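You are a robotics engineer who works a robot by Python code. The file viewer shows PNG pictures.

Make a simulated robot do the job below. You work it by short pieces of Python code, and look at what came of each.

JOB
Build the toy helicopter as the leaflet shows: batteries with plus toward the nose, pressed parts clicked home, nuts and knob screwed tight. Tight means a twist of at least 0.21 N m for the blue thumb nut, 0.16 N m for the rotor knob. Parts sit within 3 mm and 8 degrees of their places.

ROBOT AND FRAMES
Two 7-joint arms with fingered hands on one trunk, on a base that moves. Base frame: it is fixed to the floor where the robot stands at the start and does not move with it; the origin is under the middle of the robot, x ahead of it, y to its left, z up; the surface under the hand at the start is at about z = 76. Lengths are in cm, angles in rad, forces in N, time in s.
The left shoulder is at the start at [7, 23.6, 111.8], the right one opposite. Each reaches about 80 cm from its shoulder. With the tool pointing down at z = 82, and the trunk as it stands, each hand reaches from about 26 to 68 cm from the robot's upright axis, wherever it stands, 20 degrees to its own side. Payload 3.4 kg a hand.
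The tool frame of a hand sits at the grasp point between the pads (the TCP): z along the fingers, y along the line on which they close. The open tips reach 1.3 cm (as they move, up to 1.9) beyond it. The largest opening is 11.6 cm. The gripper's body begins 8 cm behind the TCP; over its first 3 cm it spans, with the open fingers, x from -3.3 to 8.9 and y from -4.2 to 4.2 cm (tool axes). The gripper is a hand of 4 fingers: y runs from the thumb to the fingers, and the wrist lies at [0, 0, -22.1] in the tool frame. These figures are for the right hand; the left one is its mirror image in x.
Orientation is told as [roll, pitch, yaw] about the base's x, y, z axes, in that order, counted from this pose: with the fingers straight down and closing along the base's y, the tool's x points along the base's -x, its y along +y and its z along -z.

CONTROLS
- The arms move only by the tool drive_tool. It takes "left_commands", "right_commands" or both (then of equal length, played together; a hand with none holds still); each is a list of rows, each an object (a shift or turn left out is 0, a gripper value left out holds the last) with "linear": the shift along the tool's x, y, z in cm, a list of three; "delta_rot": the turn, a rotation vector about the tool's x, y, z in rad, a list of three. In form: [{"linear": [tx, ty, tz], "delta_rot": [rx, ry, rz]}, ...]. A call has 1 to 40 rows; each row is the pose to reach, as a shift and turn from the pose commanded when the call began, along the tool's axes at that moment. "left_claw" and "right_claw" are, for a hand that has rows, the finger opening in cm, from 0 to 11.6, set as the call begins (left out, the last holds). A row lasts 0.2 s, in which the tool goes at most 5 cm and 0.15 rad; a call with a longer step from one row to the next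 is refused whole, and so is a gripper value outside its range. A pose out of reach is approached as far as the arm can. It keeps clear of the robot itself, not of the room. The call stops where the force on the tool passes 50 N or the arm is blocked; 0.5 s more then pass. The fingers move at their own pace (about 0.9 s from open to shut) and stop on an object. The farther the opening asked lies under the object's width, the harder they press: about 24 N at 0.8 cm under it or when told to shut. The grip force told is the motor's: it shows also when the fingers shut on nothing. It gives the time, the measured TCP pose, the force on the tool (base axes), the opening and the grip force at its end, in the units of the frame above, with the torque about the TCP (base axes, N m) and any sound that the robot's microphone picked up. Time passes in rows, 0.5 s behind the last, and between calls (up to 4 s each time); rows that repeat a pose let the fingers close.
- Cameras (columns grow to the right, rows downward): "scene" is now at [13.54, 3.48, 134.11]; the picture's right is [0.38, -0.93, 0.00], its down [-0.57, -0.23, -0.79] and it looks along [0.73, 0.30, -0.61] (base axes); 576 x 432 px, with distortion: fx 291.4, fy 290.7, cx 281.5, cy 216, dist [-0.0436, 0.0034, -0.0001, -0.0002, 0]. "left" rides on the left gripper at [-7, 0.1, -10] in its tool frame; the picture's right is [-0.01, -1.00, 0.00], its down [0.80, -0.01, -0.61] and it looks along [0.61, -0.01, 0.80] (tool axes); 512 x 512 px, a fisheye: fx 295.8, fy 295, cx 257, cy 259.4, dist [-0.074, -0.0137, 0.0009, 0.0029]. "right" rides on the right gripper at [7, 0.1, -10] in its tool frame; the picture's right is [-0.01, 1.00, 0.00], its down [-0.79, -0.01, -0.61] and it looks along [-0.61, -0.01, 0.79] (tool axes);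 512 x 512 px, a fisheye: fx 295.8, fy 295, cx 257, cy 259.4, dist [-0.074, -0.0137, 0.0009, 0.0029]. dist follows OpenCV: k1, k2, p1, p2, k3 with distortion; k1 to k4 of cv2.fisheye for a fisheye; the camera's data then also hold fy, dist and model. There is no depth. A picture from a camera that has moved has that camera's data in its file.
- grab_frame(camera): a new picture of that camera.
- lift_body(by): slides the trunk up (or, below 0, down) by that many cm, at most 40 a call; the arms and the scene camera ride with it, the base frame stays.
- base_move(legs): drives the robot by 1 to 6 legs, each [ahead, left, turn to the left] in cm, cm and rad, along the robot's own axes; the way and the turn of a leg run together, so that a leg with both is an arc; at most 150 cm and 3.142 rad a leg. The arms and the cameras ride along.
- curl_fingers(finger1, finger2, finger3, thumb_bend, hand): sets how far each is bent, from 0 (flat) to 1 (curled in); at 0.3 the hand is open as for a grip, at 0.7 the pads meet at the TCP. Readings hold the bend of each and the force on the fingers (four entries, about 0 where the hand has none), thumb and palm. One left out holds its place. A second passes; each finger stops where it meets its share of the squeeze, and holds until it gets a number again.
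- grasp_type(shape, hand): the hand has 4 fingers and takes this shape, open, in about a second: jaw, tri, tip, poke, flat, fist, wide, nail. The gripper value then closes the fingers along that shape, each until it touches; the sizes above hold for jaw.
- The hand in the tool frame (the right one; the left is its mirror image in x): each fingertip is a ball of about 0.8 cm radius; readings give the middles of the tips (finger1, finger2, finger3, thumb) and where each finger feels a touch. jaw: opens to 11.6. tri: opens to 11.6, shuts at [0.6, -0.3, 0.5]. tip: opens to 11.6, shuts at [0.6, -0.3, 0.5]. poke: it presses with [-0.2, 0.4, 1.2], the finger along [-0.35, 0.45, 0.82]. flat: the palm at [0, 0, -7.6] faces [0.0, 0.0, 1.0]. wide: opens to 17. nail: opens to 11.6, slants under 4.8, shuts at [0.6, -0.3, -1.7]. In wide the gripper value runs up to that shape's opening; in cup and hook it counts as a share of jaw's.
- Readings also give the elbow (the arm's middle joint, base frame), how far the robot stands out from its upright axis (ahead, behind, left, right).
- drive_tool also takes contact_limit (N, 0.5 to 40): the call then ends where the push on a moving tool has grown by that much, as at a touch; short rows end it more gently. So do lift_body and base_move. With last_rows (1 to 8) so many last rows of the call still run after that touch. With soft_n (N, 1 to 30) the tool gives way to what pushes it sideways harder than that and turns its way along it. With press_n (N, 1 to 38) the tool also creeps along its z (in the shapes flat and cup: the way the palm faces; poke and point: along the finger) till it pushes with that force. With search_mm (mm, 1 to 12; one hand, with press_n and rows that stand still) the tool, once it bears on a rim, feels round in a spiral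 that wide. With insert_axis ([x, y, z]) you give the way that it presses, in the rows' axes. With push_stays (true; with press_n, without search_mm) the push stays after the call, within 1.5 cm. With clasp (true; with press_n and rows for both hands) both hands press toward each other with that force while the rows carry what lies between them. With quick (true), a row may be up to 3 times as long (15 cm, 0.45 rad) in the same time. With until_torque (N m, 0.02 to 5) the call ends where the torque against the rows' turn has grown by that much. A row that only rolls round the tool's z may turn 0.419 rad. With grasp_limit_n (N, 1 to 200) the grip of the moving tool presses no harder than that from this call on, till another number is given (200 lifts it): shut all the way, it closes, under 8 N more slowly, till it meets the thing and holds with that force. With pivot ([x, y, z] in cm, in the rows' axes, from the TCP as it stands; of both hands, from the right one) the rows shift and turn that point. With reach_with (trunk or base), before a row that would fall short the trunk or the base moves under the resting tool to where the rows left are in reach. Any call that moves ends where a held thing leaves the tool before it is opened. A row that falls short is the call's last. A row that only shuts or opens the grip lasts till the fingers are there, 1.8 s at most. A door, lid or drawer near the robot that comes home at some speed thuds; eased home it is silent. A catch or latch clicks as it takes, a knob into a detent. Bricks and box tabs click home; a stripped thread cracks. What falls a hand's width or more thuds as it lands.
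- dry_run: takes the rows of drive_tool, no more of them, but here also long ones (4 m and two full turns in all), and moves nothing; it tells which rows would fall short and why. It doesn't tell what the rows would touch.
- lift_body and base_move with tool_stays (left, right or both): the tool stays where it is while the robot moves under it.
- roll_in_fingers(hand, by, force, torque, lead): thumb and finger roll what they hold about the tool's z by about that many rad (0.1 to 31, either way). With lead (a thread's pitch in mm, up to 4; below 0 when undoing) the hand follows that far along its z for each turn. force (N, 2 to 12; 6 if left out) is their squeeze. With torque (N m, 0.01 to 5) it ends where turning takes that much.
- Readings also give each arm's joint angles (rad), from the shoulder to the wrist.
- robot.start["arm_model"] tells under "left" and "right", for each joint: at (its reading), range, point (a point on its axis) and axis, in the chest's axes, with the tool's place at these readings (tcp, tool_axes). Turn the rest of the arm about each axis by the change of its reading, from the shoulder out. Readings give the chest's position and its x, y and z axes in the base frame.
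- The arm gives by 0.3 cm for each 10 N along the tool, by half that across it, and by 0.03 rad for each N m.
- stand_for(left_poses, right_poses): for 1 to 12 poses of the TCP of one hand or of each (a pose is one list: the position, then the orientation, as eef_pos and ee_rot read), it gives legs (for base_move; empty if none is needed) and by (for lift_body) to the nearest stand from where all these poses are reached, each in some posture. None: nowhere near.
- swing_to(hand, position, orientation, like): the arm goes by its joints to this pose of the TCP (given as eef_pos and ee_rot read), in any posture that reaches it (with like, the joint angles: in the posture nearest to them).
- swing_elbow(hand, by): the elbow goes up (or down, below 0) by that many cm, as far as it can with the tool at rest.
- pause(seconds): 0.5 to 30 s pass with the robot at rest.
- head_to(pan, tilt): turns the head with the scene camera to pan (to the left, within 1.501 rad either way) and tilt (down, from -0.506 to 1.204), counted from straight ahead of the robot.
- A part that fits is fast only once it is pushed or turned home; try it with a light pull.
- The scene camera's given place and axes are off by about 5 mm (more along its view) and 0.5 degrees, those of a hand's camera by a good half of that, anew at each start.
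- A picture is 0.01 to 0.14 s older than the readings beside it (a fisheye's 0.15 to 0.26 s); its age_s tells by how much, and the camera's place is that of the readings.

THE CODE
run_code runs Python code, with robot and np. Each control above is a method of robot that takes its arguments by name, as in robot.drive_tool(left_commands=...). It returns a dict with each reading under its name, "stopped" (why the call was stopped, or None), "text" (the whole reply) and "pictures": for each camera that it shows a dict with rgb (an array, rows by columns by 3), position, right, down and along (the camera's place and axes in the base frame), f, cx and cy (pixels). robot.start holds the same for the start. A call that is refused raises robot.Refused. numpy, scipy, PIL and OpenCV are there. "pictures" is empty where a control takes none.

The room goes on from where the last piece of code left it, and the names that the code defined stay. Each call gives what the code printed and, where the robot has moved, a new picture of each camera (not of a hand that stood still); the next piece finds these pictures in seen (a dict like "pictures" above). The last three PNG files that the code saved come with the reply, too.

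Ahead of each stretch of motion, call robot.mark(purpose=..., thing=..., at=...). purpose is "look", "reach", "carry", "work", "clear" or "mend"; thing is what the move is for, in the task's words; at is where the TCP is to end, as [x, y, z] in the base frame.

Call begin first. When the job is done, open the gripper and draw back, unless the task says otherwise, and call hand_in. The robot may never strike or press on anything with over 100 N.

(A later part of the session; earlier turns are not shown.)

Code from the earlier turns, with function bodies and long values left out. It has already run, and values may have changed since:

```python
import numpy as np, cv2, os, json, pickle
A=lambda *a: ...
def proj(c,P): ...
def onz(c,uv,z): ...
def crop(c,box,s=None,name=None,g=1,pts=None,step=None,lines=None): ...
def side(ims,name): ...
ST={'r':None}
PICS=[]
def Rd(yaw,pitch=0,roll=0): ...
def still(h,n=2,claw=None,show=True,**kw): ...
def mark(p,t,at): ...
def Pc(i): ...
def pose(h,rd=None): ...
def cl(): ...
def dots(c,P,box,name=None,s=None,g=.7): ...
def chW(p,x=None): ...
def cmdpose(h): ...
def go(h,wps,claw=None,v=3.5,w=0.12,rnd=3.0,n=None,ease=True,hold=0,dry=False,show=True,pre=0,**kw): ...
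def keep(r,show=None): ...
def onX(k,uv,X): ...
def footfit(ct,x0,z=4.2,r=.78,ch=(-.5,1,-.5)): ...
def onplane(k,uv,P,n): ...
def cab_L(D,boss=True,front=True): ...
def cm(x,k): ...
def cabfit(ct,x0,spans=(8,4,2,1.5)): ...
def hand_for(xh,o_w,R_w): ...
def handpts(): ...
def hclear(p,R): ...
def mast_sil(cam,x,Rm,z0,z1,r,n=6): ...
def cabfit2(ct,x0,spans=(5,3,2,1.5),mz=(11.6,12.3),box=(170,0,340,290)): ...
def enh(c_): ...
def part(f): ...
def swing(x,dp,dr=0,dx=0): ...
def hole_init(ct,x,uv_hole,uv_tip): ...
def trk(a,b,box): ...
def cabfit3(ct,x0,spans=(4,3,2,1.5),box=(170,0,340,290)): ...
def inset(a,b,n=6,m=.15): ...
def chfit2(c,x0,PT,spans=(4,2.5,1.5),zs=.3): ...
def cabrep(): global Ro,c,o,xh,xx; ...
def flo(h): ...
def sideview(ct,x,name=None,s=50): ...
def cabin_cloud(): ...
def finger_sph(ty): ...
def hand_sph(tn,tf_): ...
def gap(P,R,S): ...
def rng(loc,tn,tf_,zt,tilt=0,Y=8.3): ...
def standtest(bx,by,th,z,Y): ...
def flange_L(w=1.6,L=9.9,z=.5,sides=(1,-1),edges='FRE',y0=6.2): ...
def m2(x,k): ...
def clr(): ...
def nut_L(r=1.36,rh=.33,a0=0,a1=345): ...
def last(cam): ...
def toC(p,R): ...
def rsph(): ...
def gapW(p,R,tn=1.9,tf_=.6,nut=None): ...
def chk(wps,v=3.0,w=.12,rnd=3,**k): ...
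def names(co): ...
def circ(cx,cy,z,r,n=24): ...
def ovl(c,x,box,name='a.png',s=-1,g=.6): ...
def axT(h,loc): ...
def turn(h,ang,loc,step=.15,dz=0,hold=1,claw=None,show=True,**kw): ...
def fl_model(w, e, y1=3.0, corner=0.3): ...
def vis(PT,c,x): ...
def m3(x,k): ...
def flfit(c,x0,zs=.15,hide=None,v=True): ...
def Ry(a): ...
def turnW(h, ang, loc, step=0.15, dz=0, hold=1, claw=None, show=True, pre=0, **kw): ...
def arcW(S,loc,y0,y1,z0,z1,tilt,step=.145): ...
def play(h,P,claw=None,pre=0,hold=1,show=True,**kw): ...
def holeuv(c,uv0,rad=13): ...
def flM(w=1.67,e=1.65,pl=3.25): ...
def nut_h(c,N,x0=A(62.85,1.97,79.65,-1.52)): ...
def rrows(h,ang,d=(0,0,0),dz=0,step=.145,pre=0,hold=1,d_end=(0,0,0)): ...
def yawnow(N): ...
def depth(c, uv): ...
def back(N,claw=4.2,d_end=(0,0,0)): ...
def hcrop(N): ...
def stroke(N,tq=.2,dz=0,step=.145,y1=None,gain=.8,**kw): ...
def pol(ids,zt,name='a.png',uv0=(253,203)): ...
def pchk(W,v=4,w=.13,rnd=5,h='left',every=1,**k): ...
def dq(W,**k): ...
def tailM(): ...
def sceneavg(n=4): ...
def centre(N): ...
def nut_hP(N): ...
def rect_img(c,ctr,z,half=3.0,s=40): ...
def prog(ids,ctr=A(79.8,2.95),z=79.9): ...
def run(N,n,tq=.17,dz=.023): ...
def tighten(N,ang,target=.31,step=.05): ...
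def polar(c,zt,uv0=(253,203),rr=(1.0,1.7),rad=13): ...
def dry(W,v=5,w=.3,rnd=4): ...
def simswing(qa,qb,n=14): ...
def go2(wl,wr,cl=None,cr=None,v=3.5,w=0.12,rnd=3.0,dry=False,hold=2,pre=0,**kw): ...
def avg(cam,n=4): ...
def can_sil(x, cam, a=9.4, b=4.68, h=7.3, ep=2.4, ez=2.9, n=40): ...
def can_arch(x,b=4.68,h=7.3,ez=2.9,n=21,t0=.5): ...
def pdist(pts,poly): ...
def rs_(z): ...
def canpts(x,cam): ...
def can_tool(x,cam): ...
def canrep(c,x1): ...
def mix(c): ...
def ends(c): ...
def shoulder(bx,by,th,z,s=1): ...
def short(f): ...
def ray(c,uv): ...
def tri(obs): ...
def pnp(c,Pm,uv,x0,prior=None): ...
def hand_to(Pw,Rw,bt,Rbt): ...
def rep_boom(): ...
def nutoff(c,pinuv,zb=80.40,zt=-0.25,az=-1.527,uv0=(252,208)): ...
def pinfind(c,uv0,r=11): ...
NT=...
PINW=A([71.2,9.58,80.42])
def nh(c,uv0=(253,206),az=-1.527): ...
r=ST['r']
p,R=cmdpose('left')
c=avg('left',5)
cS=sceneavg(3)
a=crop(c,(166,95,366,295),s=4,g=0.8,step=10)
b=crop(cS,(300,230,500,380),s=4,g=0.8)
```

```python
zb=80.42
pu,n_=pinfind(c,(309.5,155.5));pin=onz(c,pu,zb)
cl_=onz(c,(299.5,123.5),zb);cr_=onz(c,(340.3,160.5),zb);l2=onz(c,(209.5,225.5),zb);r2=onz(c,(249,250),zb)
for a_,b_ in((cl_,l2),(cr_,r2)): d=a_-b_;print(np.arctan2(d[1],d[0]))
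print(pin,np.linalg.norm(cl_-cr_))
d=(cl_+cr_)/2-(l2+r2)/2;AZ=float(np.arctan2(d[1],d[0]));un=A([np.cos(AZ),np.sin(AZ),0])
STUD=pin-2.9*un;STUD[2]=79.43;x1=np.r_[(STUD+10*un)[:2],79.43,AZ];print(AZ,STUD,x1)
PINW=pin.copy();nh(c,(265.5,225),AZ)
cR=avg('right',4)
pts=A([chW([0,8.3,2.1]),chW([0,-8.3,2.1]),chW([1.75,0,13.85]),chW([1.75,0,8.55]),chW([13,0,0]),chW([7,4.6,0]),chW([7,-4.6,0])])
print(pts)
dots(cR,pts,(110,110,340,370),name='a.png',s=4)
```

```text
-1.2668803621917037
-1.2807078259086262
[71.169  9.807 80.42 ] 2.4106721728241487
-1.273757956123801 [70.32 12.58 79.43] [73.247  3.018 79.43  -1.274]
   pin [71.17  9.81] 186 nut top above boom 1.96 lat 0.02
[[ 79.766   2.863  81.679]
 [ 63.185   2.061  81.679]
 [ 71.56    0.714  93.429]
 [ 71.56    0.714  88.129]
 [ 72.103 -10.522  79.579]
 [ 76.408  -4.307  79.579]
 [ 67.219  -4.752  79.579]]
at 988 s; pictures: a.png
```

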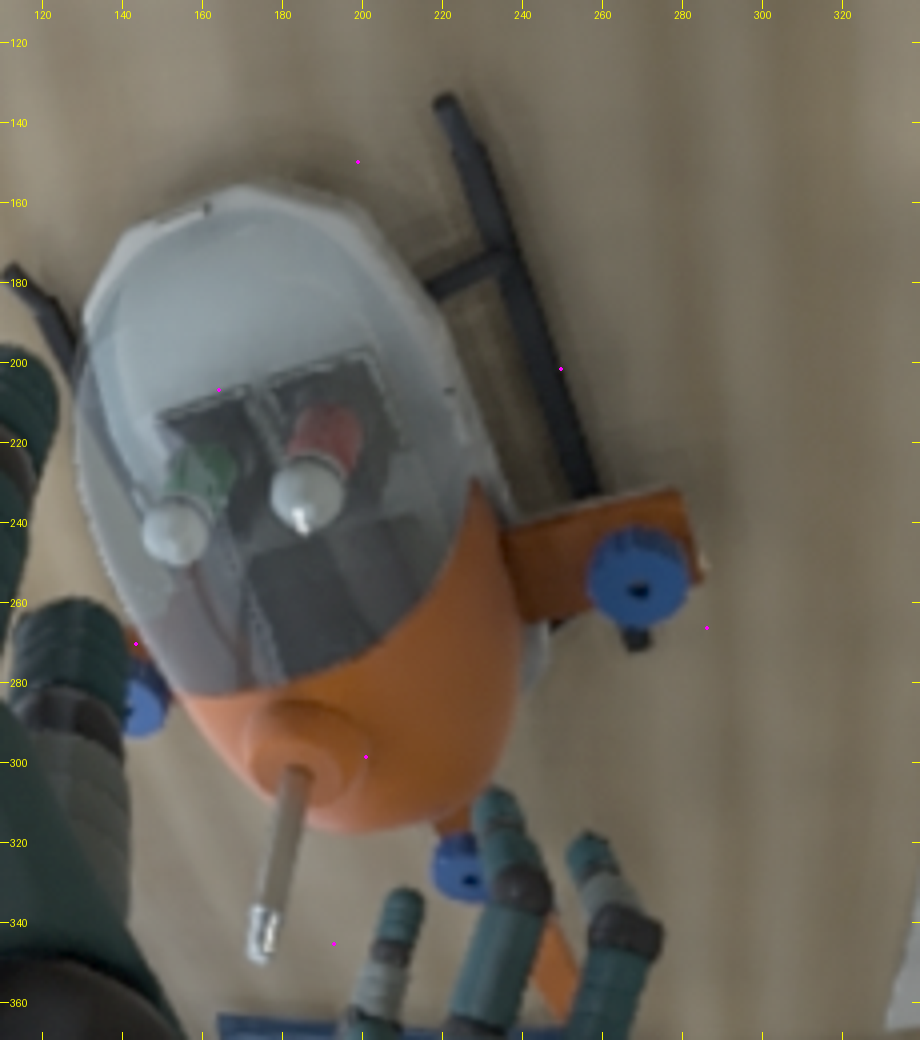

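```python
pts=A([chW(p_,x1) for p_ in [[0,8.3,2.1],[0,-8.3,2.1],[1.75,0,13.85],[1.75,0,8.55],[13,0,0],[7,4.6,0],[7,-4.6,0],[-10,0,2.95]]])
print(pts.round(2))
dots(cR,pts,(110,110,340,370),name='a.png',s=4)
print('R cam: stbd nut',onz(cR,(269,257.3),81.55),'tail nut',onz(cR,(227,329.5),82.4),'mast top',onz(cR,(174.5,348),93.3))
print(x1, ST['r']['right_joint angles'],ST['r']['right_shape'])
HR=chW([7.0,0,2.9],x1);RR=Rd(AZ+np.pi)
WR=[(A([72,-8,96]),Rd(1.75)),(HR+A([0,0,9]),RR),(HR,RR)]
go('right',WR,v=3,rnd=3,dry=True)
```

```text
[[81.18  5.45 81.53]
 [65.31  0.59 81.53]
 [73.76  1.34 93.28]
 [73.76  1.34 87.98]
 [77.05 -9.41 79.43]
 [79.69 -2.33 79.43]
 [70.9  -5.02 79.43]
 [70.32 12.58 82.38]]
R cam: stbd nut [65.127  0.904 81.55 ] tail nut [70.25  12.291 82.4  ] mast top [73.288  1.457 93.3  ]
[73.247  3.018 79.43  -1.274] [1.196, 0.829, -1.367, 1.876, -1.827, 1.571, 0.852] jaw
dry 9 every row is in reach
at 988 s; pictures: scene, a.png
```

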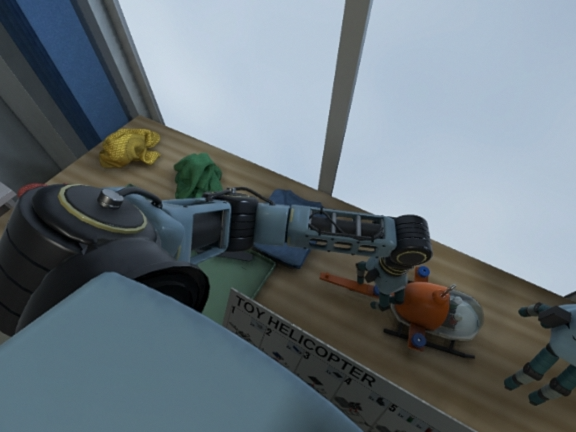

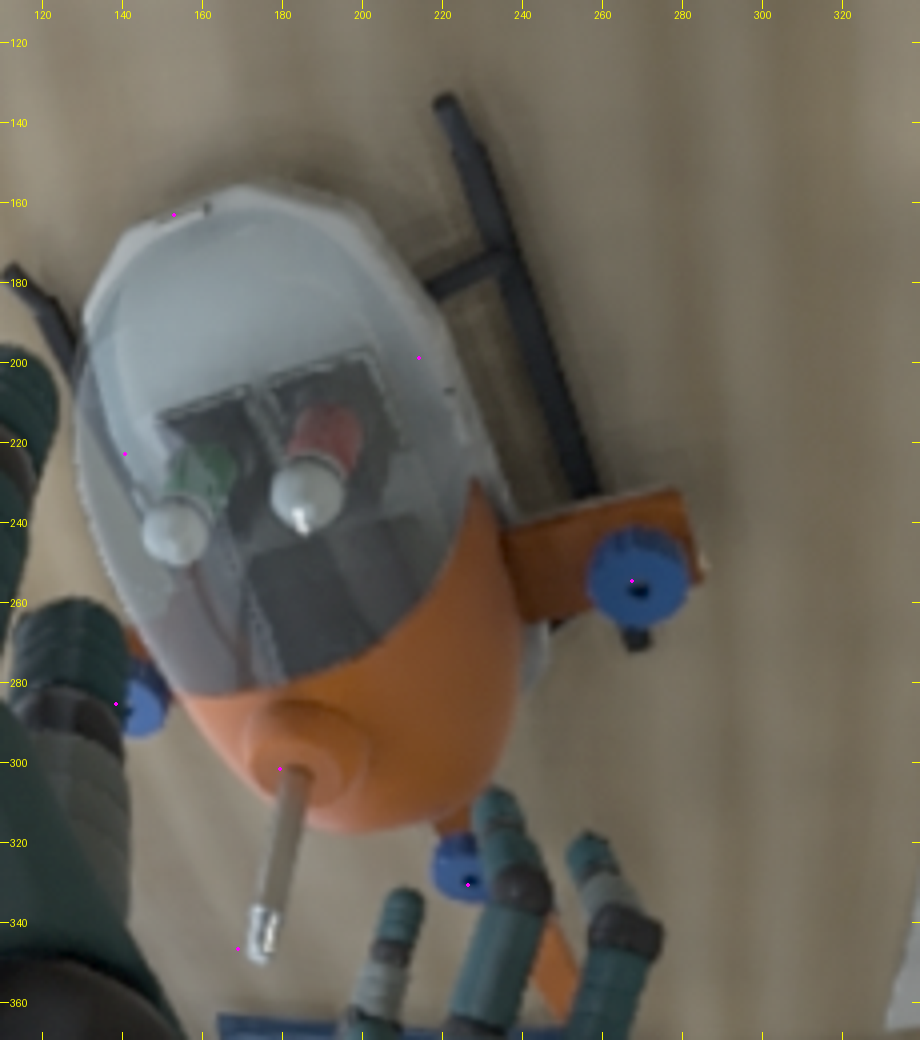

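```python
xr=A([72.85,3.1,79.43,-1.297])
HR=chW([7.0,0,2.9],xr);RR=Rd(xr[3]+np.pi)
mark('reach','helicopter (steady it)',HR)
go('right',[(A([72.5,-8,95.5]),Rd(1.75)),(HR+A([0,0,6.5]),RR)],v=3,rnd=3,hold=2)
cR=avg('right',4)
pts=A([chW(p_,xr) for p_ in [[0,8.3,2.1],[0,-8.3,2.1],[13,0,0],[7,5,0],[7,-5,0],[1.75,0,8.55]]])
dots(cR,pts,(56,40,456,420),name='a.png',s=2)
```

```text
t 990.2 | base [25.26, 12.3, -0.148] chest z 126.94 
  right [74.78, -3.66, 88.8] [0.002, -0.001, 1.837] F [0.6, -0.5, 0.0] T [-0.05, 0.04, 0.01] w 11.51 gf 0.0 ff [0.0, 0.0, 0.0, 0.0, 0.0, 0.0] jaw
    tips [[1.86, 6.56, 0.49], [-1.88, 6.53, 0.43], [-1.89, -6.58, 0.52], [1.77, -6.59, 0.39]] q [1.159, 0.38, -1.464, 1.306, -1.927, 1.422, 0.515] elb [51.46, -22.85, 116.87]
  > right_mean force: [0.4, 0.12, -0.28]
at 990 s; pictures: scene, right, a.png
```

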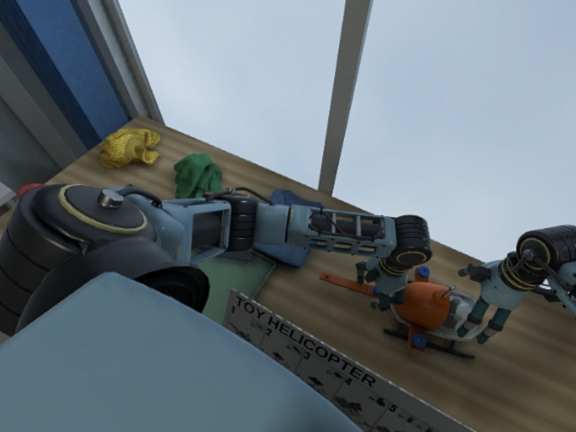

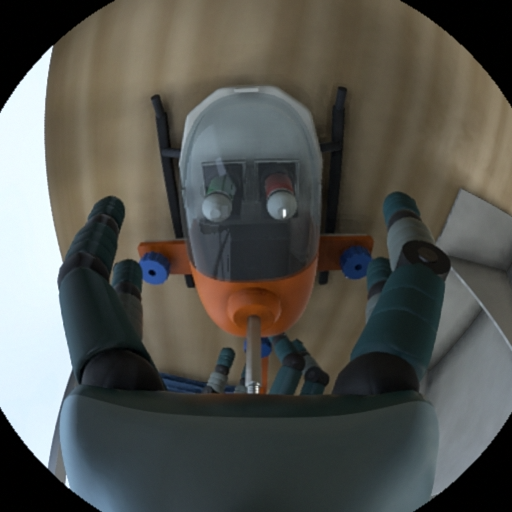

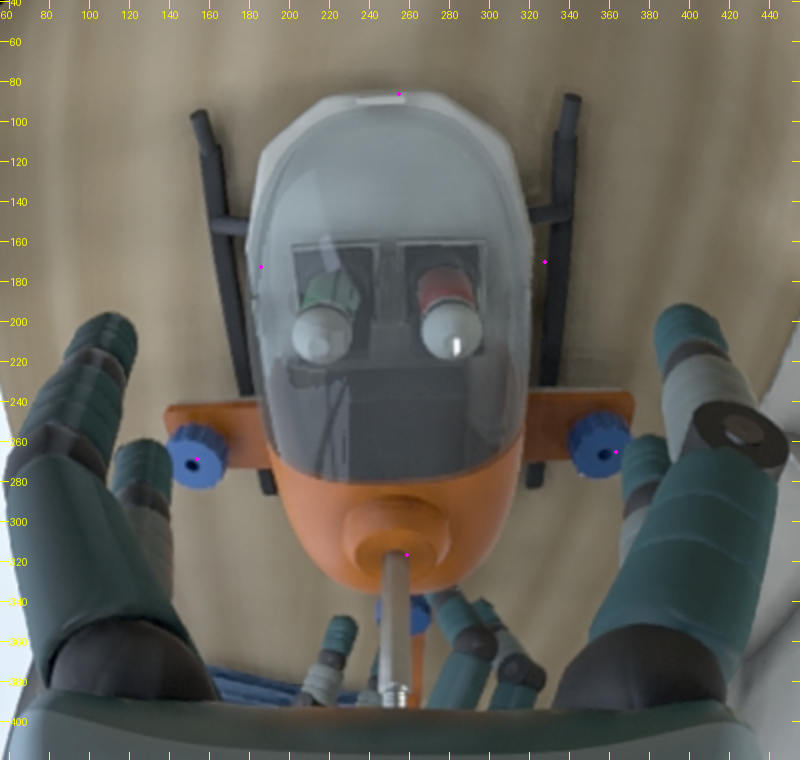

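```python
a=onz(cR,(151,271.7),81.5);b=onz(cR,(357.6,266.6),81.5);nz=onz(cR,(245.5,86),79.43);o=(a+b)/2
d=nz-o;print(a,b,np.linalg.norm(a-b),nz,np.arctan2(d[1],d[0]),np.arctan2((a-b)[1],(a-b)[0])-np.pi/2,np.linalg.norm(d[:2]))
xr=A([o[0],o[1],79.43,np.arctan2(d[1],d[0])]);print(xr)
HR=chW([6.7,0,2.7],xr);RR=Rd(xr[3]+np.pi)
go('right',[(HR+A([0,0,4]),RR),(HR,RR)],v=1.5,rnd=1,hold=1,contact_limit=3)
cR=avg('right',3)
pts=A([chW(p_,xr) for p_ in [[0,8.3,2.1],[0,-8.3,2.1],[13,0,0],[7,5,0],[7,-5,0],[1.75,0,8.55]]])
dots(cR,pts,(56,40,456,420),name='a.png',s=2)
```

```text
[81.078  5.74  81.5  ] [65.294  1.097 81.5  ] 16.452463442329147 [76.973 -9.305 79.43 ] -1.2815013463216682 -1.2847030575814302 13.2743843119206
[73.186  3.418 79.43  -1.282]
t 993.5 | base [25.26, 12.3, -0.148] chest z 126.94 
  right [75.08, -3.02, 82.2] [-0.003, 0.006, 1.861] F [0.8, -0.5, -0.2] T [0.02, -0.02, -0.02] w 11.51 gf 0.2 ff [0.0, 0.1, 0.0, 0.0, 0.0, 0.0] jaw
    tips [[1.86, 6.56, 0.49], [-1.88, 6.53, 0.43], [-1.89, -6.58, 0.52], [1.77, -6.59, 0.39]] q [1.07, 0.274, -1.517, 1.103, -1.983, 1.283, 0.438] elb [51.8, -19.85, 114.07]
at 993 s; pictures: scene, right, a.png
```

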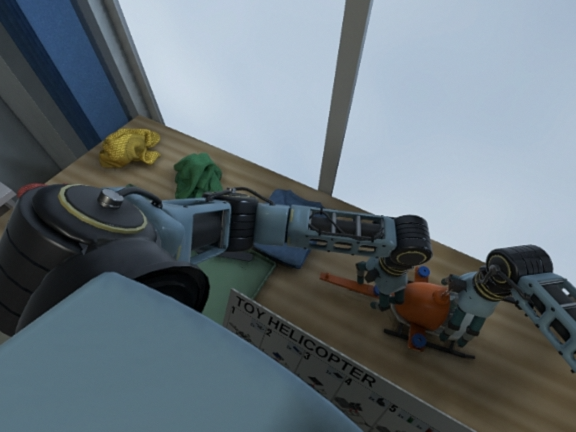

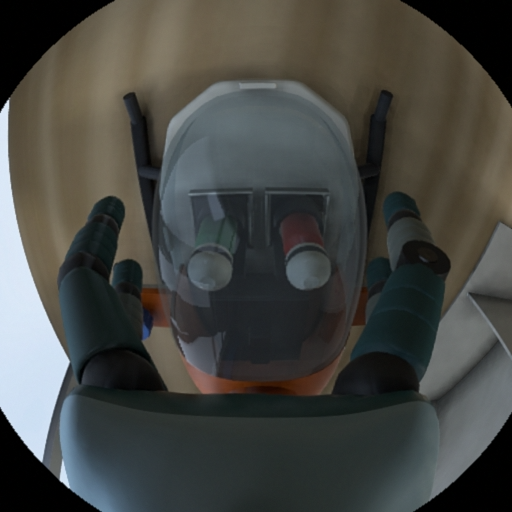

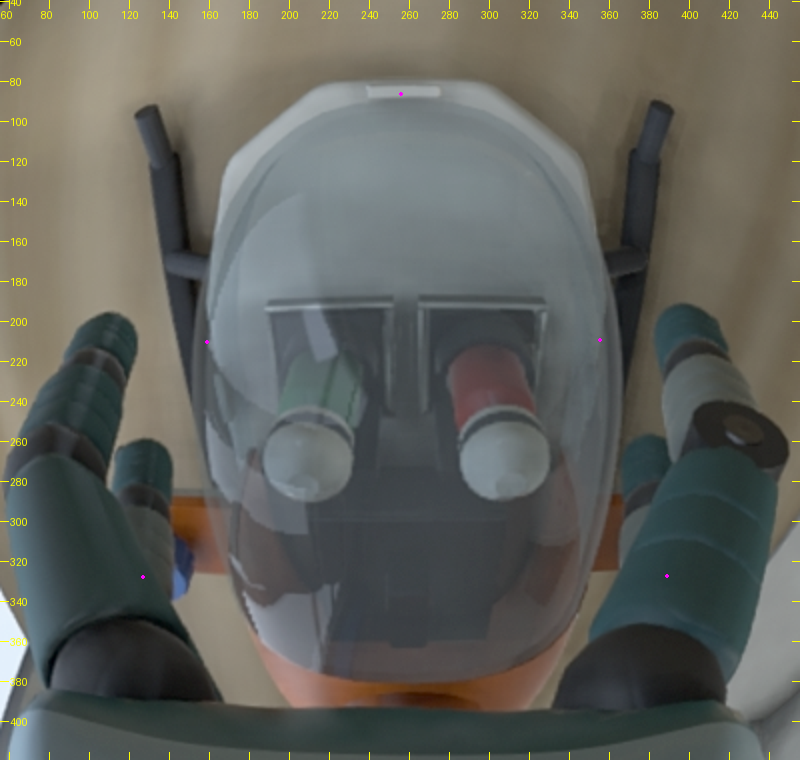

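```python
p,R=cmdpose('right')
mark('work','helicopter (steady it)',p)
go('right',[(p+R[:,1]*0.22,R)],n=1,ease=False,hold=7,claw=0,grasp_limit_n=10)
c=centre(NT) if False else avg('left',3)
PINW=pin.copy();nh(c,(265.5,225),AZ)
crop(c,(166,95,366,295),s=4,g=0.8,step=10,name='a.png')
```

```text
t 995.6 | base [25.26, 12.3, -0.148] chest z 126.89 
  right [74.8, -3.08, 82.13] [-0.003, 0.006, 1.861] F [1.1, -0.2, -0.5] T [0.03, 0.0, -0.04] w 8.18 gf 9.8 ff [8.6, 7.8, 8.6, 0.1, 8.6, 0.1] jaw
    tips [[1.83, 4.99, 0.59], [-1.93, 5.26, 0.44], [-1.86, -5.04, 0.5], [1.69, -4.67, 0.34]] q [1.068, 0.283, -1.518, 1.115, -1.986, 1.283, 0.445] elb [51.42, -20.28, 114.1]
  > right_mean force: [0.45, 0.01, 0.05]
  > right_touch: [[1.73, 4.4, 0.49], [-1.91, 4.72, 0.57], [-1.89, -4.42, 0.5], [1.86, -4.22, 0.51]]
   pin [71.17  9.79] 187 nut top above boom 2.01 lat 0.02
at 996 s; pictures: scene, right, a.png
```

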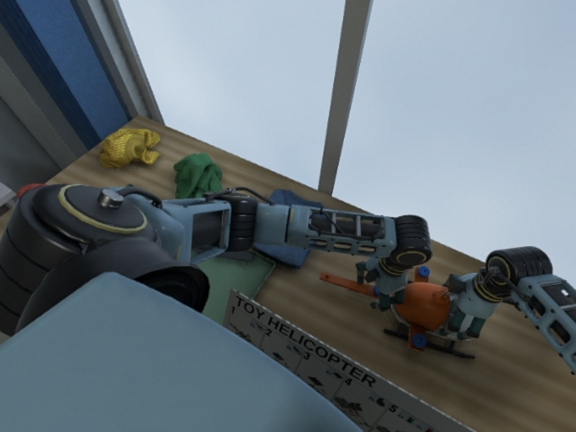

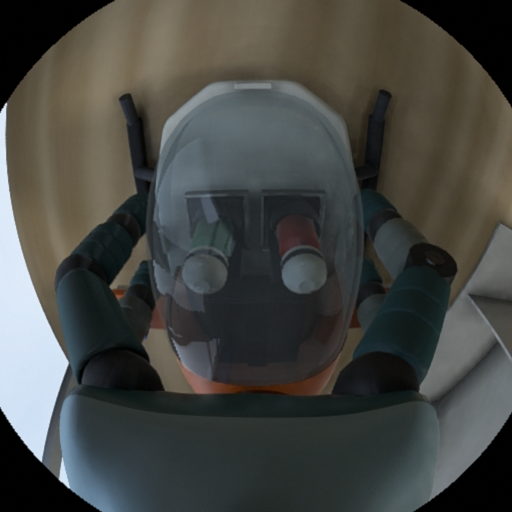

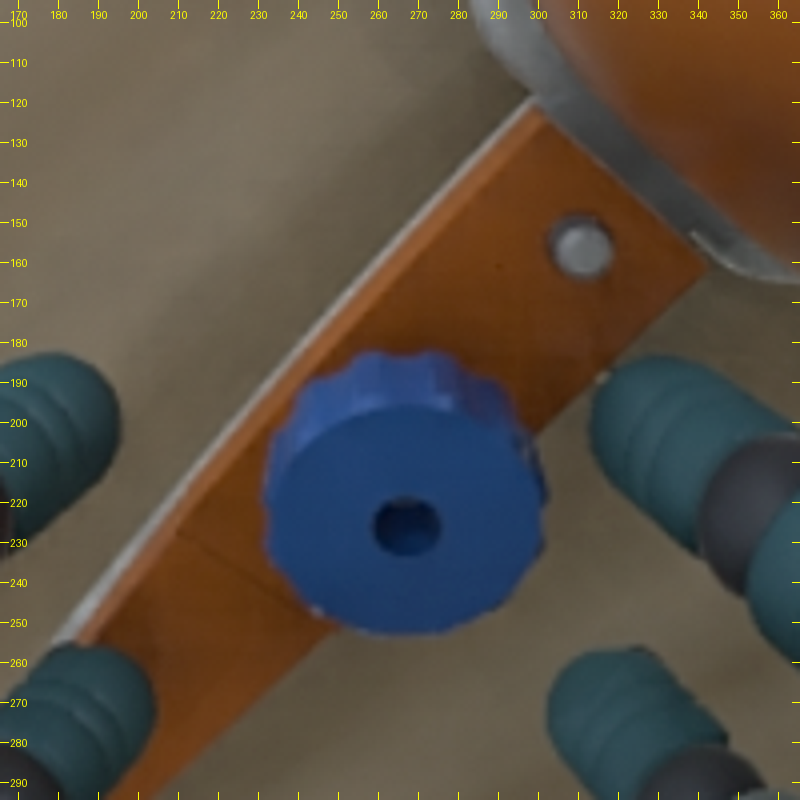

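```python
NT.update(y0=AZ+0.92,y1=AZ-0.92,ztop=82.4,zg=81.75,uv=A([253.,207.]))
uvh,_=holeuv(c,(267,226),13);q=onz(c,uvh,82.4);print(q)
R=Rd(NT['y0']);T=A([q[0],q[1],NT['zg']])-R@NT['loc']
mark('work','blue thumb nut',T)
go('left',[(T,R)],v=0.6,hold=2,claw=4.2,show=False)
c=centre(NT);nh(c,NT['huv'],AZ);NT['uv']=NT['huv']
def pstroke(N,F=2.5,tq=0.2):
    p,R=pose('left');d=N['d']*A([.8,.8,.5])
    keep(robot.drive_tool(left_commands=[dict(linear=(R.T@d).tolist(),delta_rot=[0,0,0])]*3,left_claw=0),None)
    N['d']=np.zeros(3);print('  grip',ST['r']['left_finger forces'],ST['r']['left_eef_pos'])
    if min(ST['r']['left_finger forces'][0],ST['r']['left_finger forces'][4])<4: print('no grip');return dict(stopped='nogrip')
    r=stroke(N,tq=tq,press_n=F);print('  z',r['left_eef_pos'][2]);return r
r=pstroke(NT);NT['ztop']=82.37
c=avg('left',3);nh(c,(253,206),AZ)
crop(c,(166,105,336,256),s=5,g=0.8,step=10,name='a.png')
```

```text
[70.321 12.59  82.4  ]
  open: uv [250.6 209.2] 234 nut [70.15 12.73 82.4 ] d [-0.04  0.11 -0.01] zg 81.76 stud edge -2.8
   pin [71.02  9.93] 179 nut top above boom 2.03 lat 0.02
  grip [0.0, 0.0, 0.0, 0.0, 0.0, 0.1] [68.25, 13.27, 82.14]
no grip
   pin [71.2   9.82] 175 nut top above boom 2.02 lat 0.04
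at 999 s; pictures: scene, left, a.png
```

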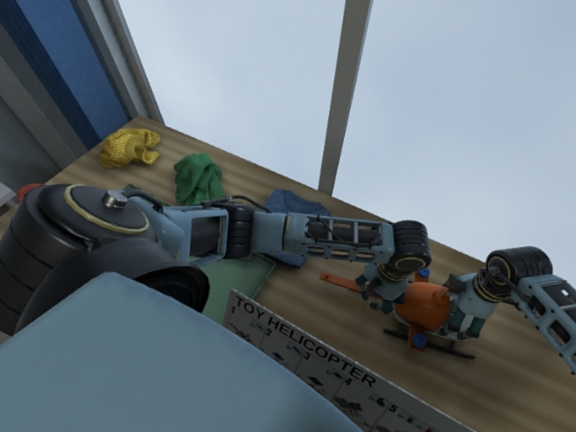

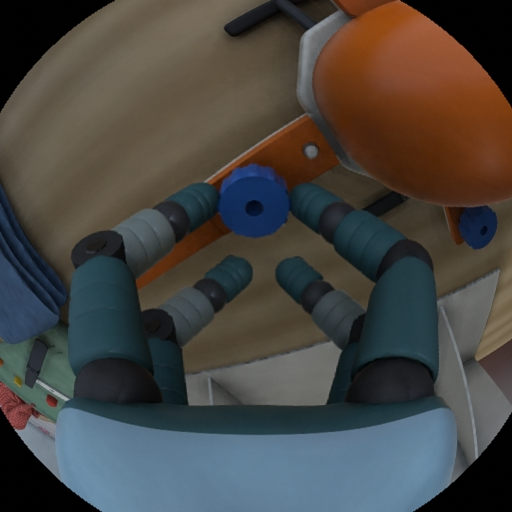

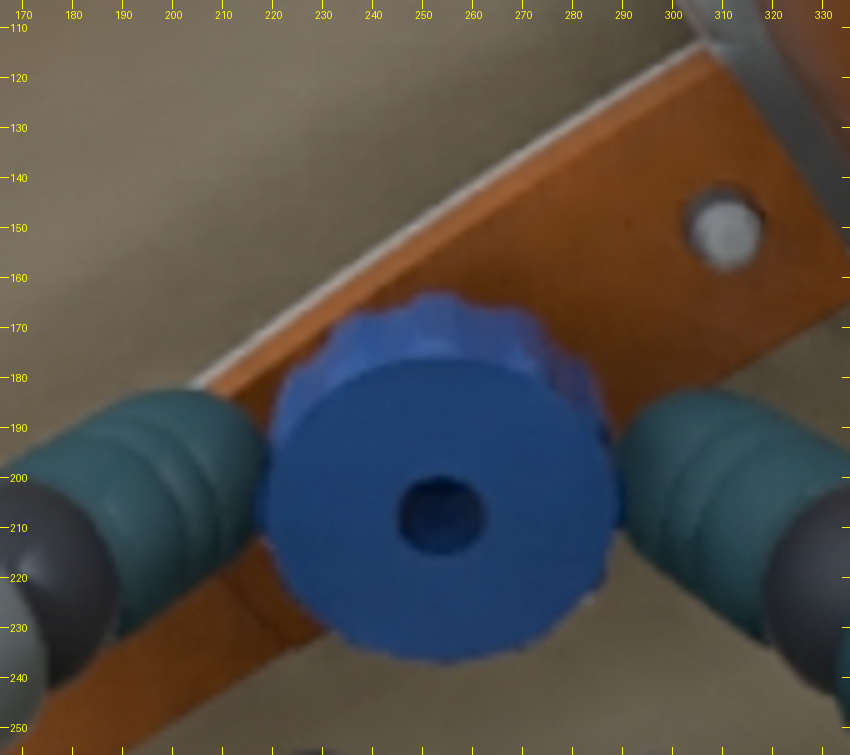

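```python
still('left',1,show=False);print(ST['r']['left_finger forces'],ST['r']['left_gripper_force'])
if min(ST['r']['left_finger forces'][0],ST['r']['left_finger forces'][4])>4:
    r=stroke(NT,tq=0.2,press_n=2.5);NT['ztop']=82.37;print(r['left_eef_pos'])
    c=avg('left',3);nh(c,(253,206),AZ)
    crop(c,(166,105,336,256),s=5,g=0.8,step=10,name='a.png')
```

```text
[0.1, 0.1, 0.1, 0.0, 0.1, 0.1] 0.0
at 1000 s; pictures: scene, left
```

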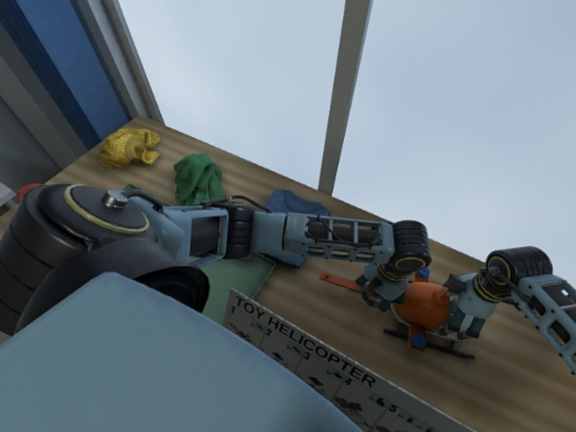

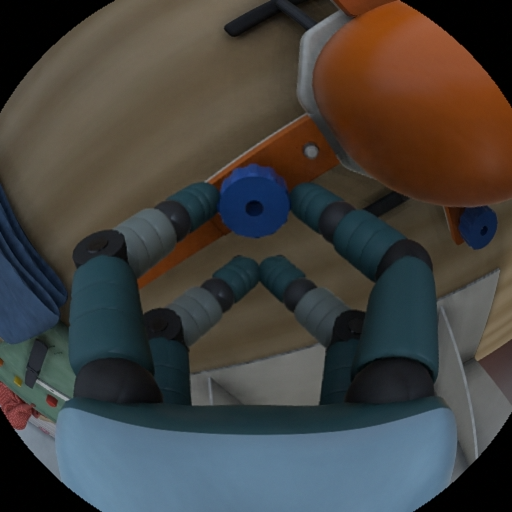

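```python
still('left',2,show=False);print(ST['r']['left_finger forces'],ST['r']['left_gripper_force'])
if min(ST['r']['left_finger forces'][0],ST['r']['left_finger forces'][4])>4:
    r=stroke(NT,tq=0.2,press_n=2.5);NT['ztop']=82.37;print(r['left_eef_pos'])
    c=avg('left',3);nh(c,(253,206),AZ)
    crop(c,(166,105,336,256),s=5,g=0.8,step=10,name='a.png')
```

```text
[10.8, 0.0, 0.0, 0.0, 10.2, 0.0] 12.2
 stroke 3 yaw -2.195 Tz 0.052 F [1.9 0.1 2.4] ff [12.5, 0.0, 0.0, 0.0, 10.5] touch [[-1.73, 1.33, 0.34], None, None, [-1.91, -1.33, 0.39]] | right -0.02 |  []
[71.18, 14.39, 81.91]
   pin [70.93  9.73] 153 nut top above boom 1.95 lat 0.02
at 1004 s; pictures: scene, left, a.png
```

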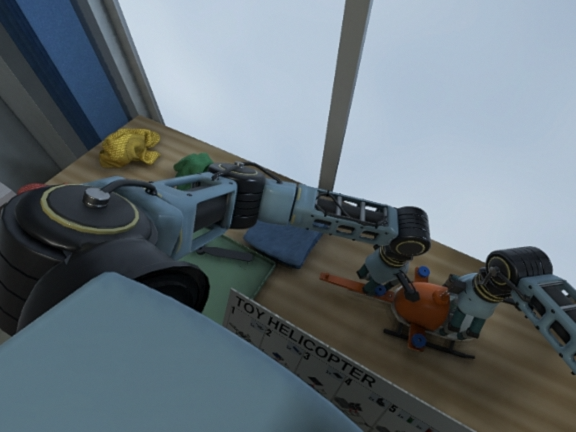

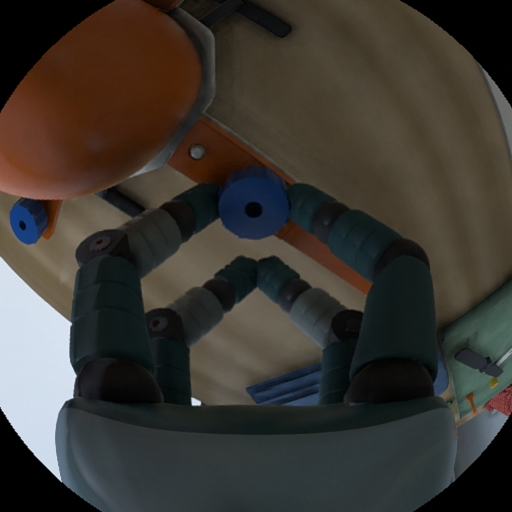

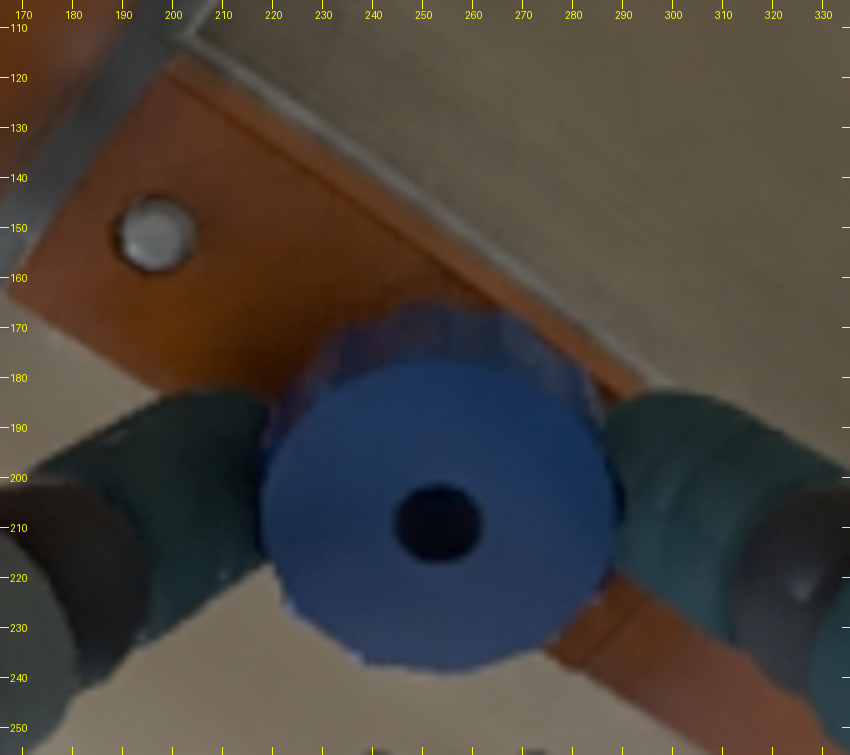

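```python
def rback(N,up0=0.0,claw=4.0):
    r=ST['r'];zt=(pose('left')[0][2]+r['left_eef_pos'][2])/2-0.42
    dzz=float(np.clip(N['zg']-zt-up0,-0.1,0.3))
    rows=rrows('left',yawnow(N)-N['y0'],d=(0,0,up0),pre=2,hold=2,d_end=A(N.get('db',(0,0,0)))+A([0,0,dzz]))
    r=keep(robot.drive_tool(left_commands=rows,left_claw=claw,pivot=N['loc'].tolist()),None)
    ff=r['left_finger forces']
    c=centre(N);N['uv']=N['huv']
    if max(ff)>1.0 or r['stopped']: print('  !! touch while open',ff,r['stopped']);return None
    return c
def rstroke(N,tq=0.17,F=None,claw=1.8,step=0.145,pre=4):
    d=N['d']*A([.8,.8,.5]);N['d']=np.zeros(3)
    ang=yawnow(N)-N['y1']
    if F:
        p,R=pose('left')
        r=keep(robot.drive_tool(left_commands=[dict(linear=(R.T@d).tolist(),delta_rot=[0,0,0])]*pre,left_claw=claw),None)
        ff=r['left_finger forces']
        if min(ff[0],ff[4])<4: print('no grip',ff);return dict(stopped='nogrip')
        r=robot.drive_tool(left_commands=rrows('left',ang,step=step,hold=1,d_end=N['de']),pivot=N['loc'].tolist(),until_torque=tq,press_n=F)
    else:
        r=robot.drive_tool(left_commands=rrows('left',ang,d=d,dz=0.02,step=step,pre=pre,hold=2,d_end=N['de']),left_claw=claw,pivot=N['loc'].tolist(),until_torque=tq)
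    keep(r,None);N['n']+=1
    T_,Ff=axT('left',N['loc'])
    print(' stroke',N['n'],'yaw',r['left_ee_rot'][2],'z',r['left_eef_pos'][2],'Tz',T_[2],'F',Ff.round(1),'ff',r['left_finger forces'][:5],'touch',r.get('left_touch'),'|',(r['stopped'] or '')[:60],[l for l in r['text'].split('\n') if 'heard' in l])
    return r
c=rback(NT,0.08)
if c is not None:
    nh(c,NT['huv'],AZ)
    r=rstroke(NT,F=2.5)
    if not r['stopped']:
        c=rback(NT,0.08)
        if c is not None: nh(c,NT['huv'],AZ)
crop(last('left'),(166,105,336,256),s=5,g=0.8,step=10,name='a.png')
```

```text
open: uv [250.3 205.7] 225 nut [70.18 12.62 82.37] d [ 0.04  0.09 -0.1 ] zg 81.85 stud edge 5.8
   pin [71.07  9.83] 181 nut top above boom 2.05 lat 0.01
 stroke 4 yaw -2.195 z 81.94 Tz 0.007 F [1.3 0.7 2.1] ff [8.1, 0.1, 0.0, 0.0, 6.8] touch [[-1.78, 1.4, 0.39], None, None, [-2.0, -1.33, 0.47]] |  []
  open: uv [251.9 205.6] 234 nut [70.3  12.71 82.37] d [ 0.12 -0.02  0.04] zg 81.71 stud edge 5.8
   pin [71.13  9.95] 188 nut top above boom 1.9 lat 0.01
at 1019 s; pictures: scene, left, a.png
```

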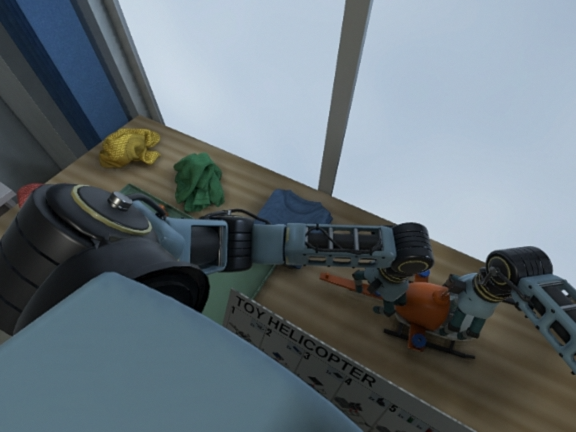

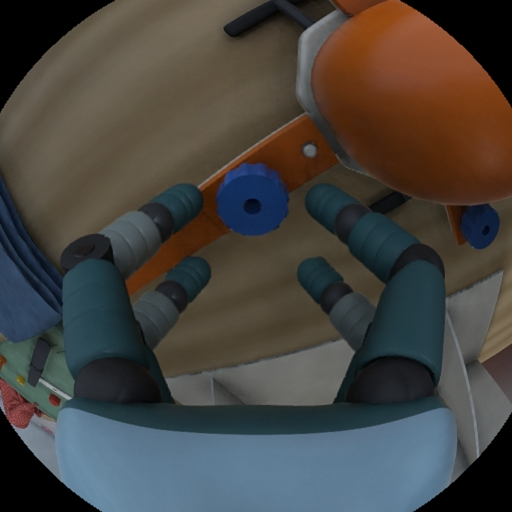

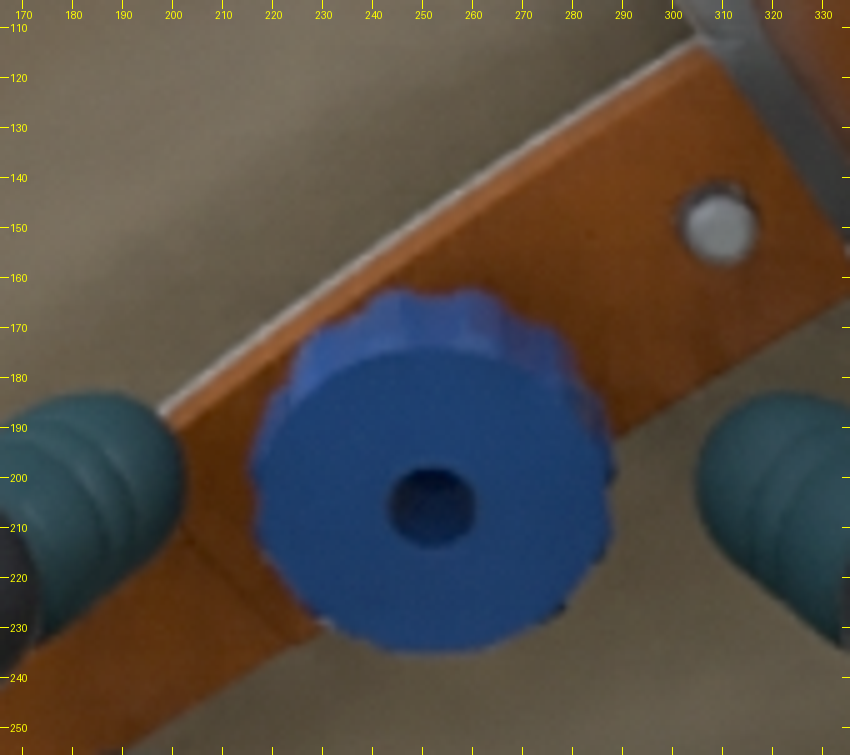

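```python
print(cl(),ST['r']['left_elbow'],ST['r']['left_joint angles'],ST['r']['chest position'],ST['r']['right_force'],ST['r']['right_finger forces'])
for i in range(len(PICS)-1,len(PICS)-40,-3):
    rd=Pc(i)['rd'] if 'rd' in Pc(i) else None
    if rd: print(i,rd.get('time_s'),rd.get('left_elbow'),rd.get('left_ee_rot'))
```

```text
7.6 [50.83, 38.6, 104.51] [0.522, 0.302, -0.953, 1.567, 0.574, -1.651, 2.257] [25.41, 12.54, 126.98] [0.6, 0.2, -0.1] [9.0, 8.7, 9.1, 0.0, 9.2, 0.0]
550 1019.0 [50.83, 38.6, 104.51] [0.014, -0.005, -0.355]
547 1008.9 [51.94, 39.44, 105.15] [0.002, -0.004, -0.349]
544 1004.4 [56.41, 40.88, 110.0] [-0.001, -0.006, -2.195]
541 998.9 [52.47, 39.61, 106.01] [-0.004, -0.001, -0.351]
538 995.6 [53.65, 39.95, 107.15] [0.002, 0.002, -0.597]
535 993.5 [53.65, 39.95, 107.15] [0.002, 0.002, -0.597]
532 990.2 [53.65, 39.95, 107.15] [0.002, 0.002, -0.597]
529 990.2 [53.65, 39.95, 107.15] [0.002, 0.002, -0.597]
526 987.5 [53.65, 39.95, 107.15] [0.002, 0.002, -0.597]
523 987.5 [53.65, 39.95, 107.15] [0.002, 0.002, -0.597]
520 987.5 [53.65, 39.95, 107.15] [0.002, 0.002, -0.597]
517 987.5 [53.65, 39.95, 107.15] [0.002, 0.002, -0.597]
514 978.0 [54.32, 40.05, 107.42] [-0.004, -0.003, -0.606]
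at 1019 s; pictures: none, as the robot has not moved
```

```python
keep(robot.swing_elbow(hand='left',by=11),'left');print(cl())
c=centre(NT);NT['uv']=NT['huv'];nh(c,NT['huv'],AZ)
r=rstroke(NT,F=2.5)
if not r['stopped']:
    c=rback(NT,0.08)
    if c is not None: nh(c,NT['huv'],AZ)
print(cl(),ST['r']['left_elbow'])
```

```text
t 1020.5 | base [25.26, 12.3, -0.148] chest z 126.93 
  left [68.26, 13.17, 82.1] [0.016, -0.005, -0.355] F [-0.5, -0.6, -0.4] T [-0.01, 0.02, -0.02] w 4.11 gf 0.0 ff [0.0, 0.0, 0.1, 0.0, 0.1, 0.1] tip
    tips [[-1.85, 2.79, 0.36], [1.92, 2.84, 0.37], [1.9, -2.83, 0.38], [-1.93, -2.78, 0.43]] q [1.136, 0.433, -1.744, 1.562, 1.14, -1.239, 2.608] elb [60.05, 40.22, 115.78]
  > right_touch: [[1.84, 4.43, 0.49], [-1.89, 4.72, 0.5], [-1.81, -4.46, 0.49], [1.76, -4.21, 0.52]]
18.3
  open: uv [249.4 205.7] 236 nut [70.39 12.76 82.37] d [0.17 0.06 0.1 ] zg 81.65 stud edge 5.8
   pin [71.2 10. ] 171 nut top above boom 1.88 lat 0.01
 stroke 5 yaw -2.195 z 82.08 Tz 0.01 F [-1.6 -4.2  1.7] ff [11.4, 0.0, 0.0, 0.1, 9.4] touch [[-1.7, 1.29, 0.37], None, None, [-1.98, -1.46, 0.35]] |  []
  open: uv [256.2 207.1] 230 nut [70.21 12.56 82.37] d [-0.06 -0.12  0.02] zg 81.73 stud edge 5.8
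   pin [71.05  9.77] 175 nut top above boom 1.94 lat 0.02
17.4 [59.08, 40.63, 113.93]
at 1030 s; pictures: scene
```

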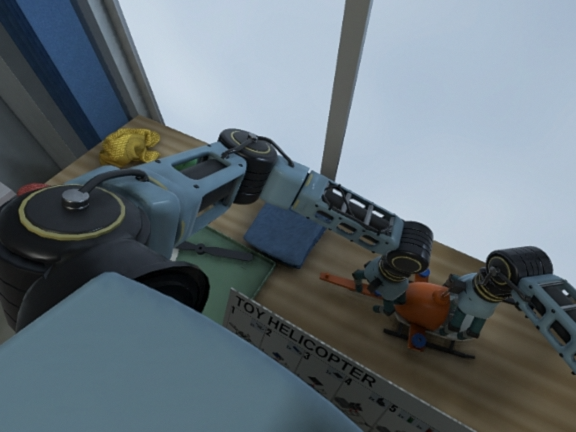

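```python
HS=[]
def rrun(N,n,tq=0.17,F=None,dz=0.028):
    for i in range(n):
        r=rstroke(N,tq=tq,F=F)
        if r['stopped']: return 'stop'
        N['ztop']=max(N['ztop']-dz,N['zmin']);N['zg']=max(N['zg']-dz*0.4,N['zgmin'])
        c=rback(N,0.08 if F else 0)
        if c is None: return 'touch'
        HS.append((N['n'],round(N['hf'](c),2)))
        if cl()<10:
            keep(robot.swing_elbow(hand='left',by=10),None);c=centre(N);N['uv']=N['huv'];print('  elbow up',cl())
    return 'ok'
NT.update(ztop=82.33,zgmin=81.58,hf=lambda c: nh(c,NT['huv'],AZ))
print(rrun(NT,4),HS,cl())
```

```text
stroke 6 yaw -2.197 z 82.02 Tz 0.041 F [-1.5 -0.2  0.3] ff [10.3, 0.0, 0.1, 0.1, 11.7] touch [[-2.0, 1.27, 0.45], None, None, [-1.81, -1.35, 0.35]] |  []
  open: uv [250.3 207. ] 230 nut [70.43 12.64 82.3 ] d [0.04 0.08 0.03] zg 81.71 stud edge 5.8
   pin [71.29  9.88] 173 nut top above boom 1.88 lat 0.01
 stroke 7 yaw -2.197 z 82.16 Tz -0.002 F [-2.5 -1.   0.4] ff [6.4, 0.0, 0.0, 0.0, 7.5] touch [[-1.9, 1.35, 0.36], None, None, [-1.9, -1.28, 0.37]] |  []
  open: uv [251.3 205.4] 223 nut [70.36 12.68 82.27] d [ 0.01  0.06 -0.12] zg 81.85 stud edge 5.8
   pin [71.15  9.89] 177 nut top above boom 1.76 lat 0.04
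 stroke 8 yaw -2.19 z 82.23 Tz -0.003 F [-1.1 -0.9  1.1] ff [4.2, 0.0, 0.0, 0.1, 4.3] touch [[-1.78, 1.26, 0.43], None, None, [-1.85, -1.34, 0.47]] |  []
  open: uv [254.7 206.5] 217 nut [70.3  12.75 82.25] d [-0.06 -0.06 -0.07] zg 81.78 stud edge 5.8
   pin [71.11  9.94] 174 nut top above boom 1.78 lat 0.05
 stroke 9 yaw -2.192 z 82.21 Tz 0.062 F [ 0.2 -0.4 -0.2] ff [5.3, 0.0, 0.0, 0.0, 5.1] touch [[-1.67, 1.39, 0.51], None, None, [-1.99, -1.27, 0.55]] |  []
  open: uv [249.8 202.7] 219 nut [70.5  12.71 82.22] d [ 0.14  0.07 -0.06] zg 81.76 stud edge 5.8
   pin [71.3  9.9] 174 nut top above boom 1.75 lat 0.06
ok [(6, np.float64(1.88)), (7, np.float64(1.76)), (8, np.float64(1.78)), (9, np.float64(1.75))] 17.5
at 1070 s; pictures: scene
```

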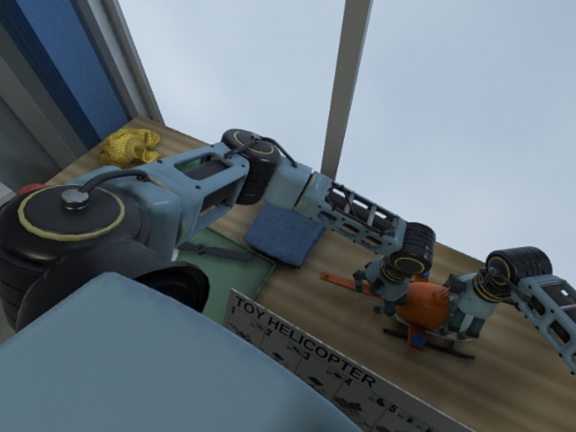

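```python
rstroke.__defaults__=(0.17,None,1.5,0.145,4)
NT.update(ztop=82.18,zg=81.66,zgmin=81.55)
print(rrun(NT,6,tq=0.15),[(a,float(b)) for a,b in HS[-6:]],cl())
crop(last('left'),(166,105,336,256),s=5,g=0.8,step=10,name='a.png')
```

```text
stroke 10 yaw -2.204 z 81.96 Tz -0.014 F [-1.2  0.8  0.8] ff [5.9, 0.1, 0.0, 0.1, 7.2] touch [[-1.97, 1.45, 0.47], None, None, [-1.8, -1.29, 0.53]] |  []
  open: uv [251.  202.1] 223 nut [70.44 12.76 82.15] d [ 0.1   0.04 -0.15] zg 81.8 stud edge -1.5
   pin [71.25  9.94] 176 nut top above boom 1.69 lat 0.05
 stroke 11 yaw -2.191 z 82.05 Tz 0.034 F [-1.5 -0.9  0.2] ff [10.8, 0.0, 0.0, 0.0, 11.1] touch [[-1.8, 1.46, 0.38], None, None, [-1.96, -1.22, 0.45]] |  []
  open: uv [251.5 206.5] 227 nut [70.47 12.66 82.12] d [0.04 0.03 0.12] zg 81.52 stud edge 5.2
   pin [71.27  9.87] 184 nut top above boom 1.64 lat 0.03
 stroke 12 yaw -2.19 z 81.96 Tz -0.036 F [ 0.2 -1.2 -0. ] ff [11.5, 0.0, 0.1, 0.0, 10.4] touch [[-1.83, 1.44, 0.41], None, None, [-1.91, -1.31, 0.38]] |  []
  open: uv [250.6 202.2] 220 nut [70.52 12.83 82.1 ] d [ 0.07  0.07 -0.17] zg 81.79 stud edge -1.5
   pin [71.31 10.  ] 177 nut top above boom 1.62 lat 0.07
 stroke 13 yaw -2.198 z 82.06 Tz 0.004 F [1.2 2.1 0.1] ff [10.8, 0.1, 0.0, 0.0, 10.7] touch [[-2.08, 1.32, 0.45], None, None, [-1.94, -1.38, 0.37]] |  []
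  open: uv [255.2 205.4] 223 nut [70.54 12.83 82.07] d [ 0.01 -0.1   0.08] zg 81.54 stud edge 2.2
   pin [71.31 10.03] 170 nut top above boom 1.53 lat 0.05
 stroke 14 yaw -2.197 z 81.97 Tz -0.002 F [-0.9  1.3 -0.1] ff [11.4, 0.1, 0.0, 0.0, 13.0] touch [[-1.91, 1.26, 0.52], None, None, [-1.77, -1.28, 0.45]] |  []
  open: uv [250.3 202.4] 215 nut [70.54 12.82 82.04] d [ 0.12  0.06 -0.1 ] zg 81.71 stud edge 3.2
   pin [71.3  10.03] 174 nut top above boom 1.47 lat 0.05
 stroke 15 yaw -2.194 z 82.1 Tz 0.047 F [-0.7 -0.4  0. ] ff [10.1, 0.0, 0.0, 0.0, 9.9] touch [[-1.86, 1.31, 0.5], None, None, [-1.91, -1.27, 0.41]] |  []
  open: uv [251.7 206.6] 211 nut [70.52 12.92 82.01] d [-0.11  0.09 -0.11] zg 81.71 stud edge -0.8
   pin [71.31 10.07] 177 nut top above boom 1.54 lat 0.09
ok [(10, 1.69), (11, 1.64), (12, 1.62), (13, 1.53), (14, 1.47), (15, 1.54)] 17.7
at 1127 s; pictures: scene, left, a.png
```

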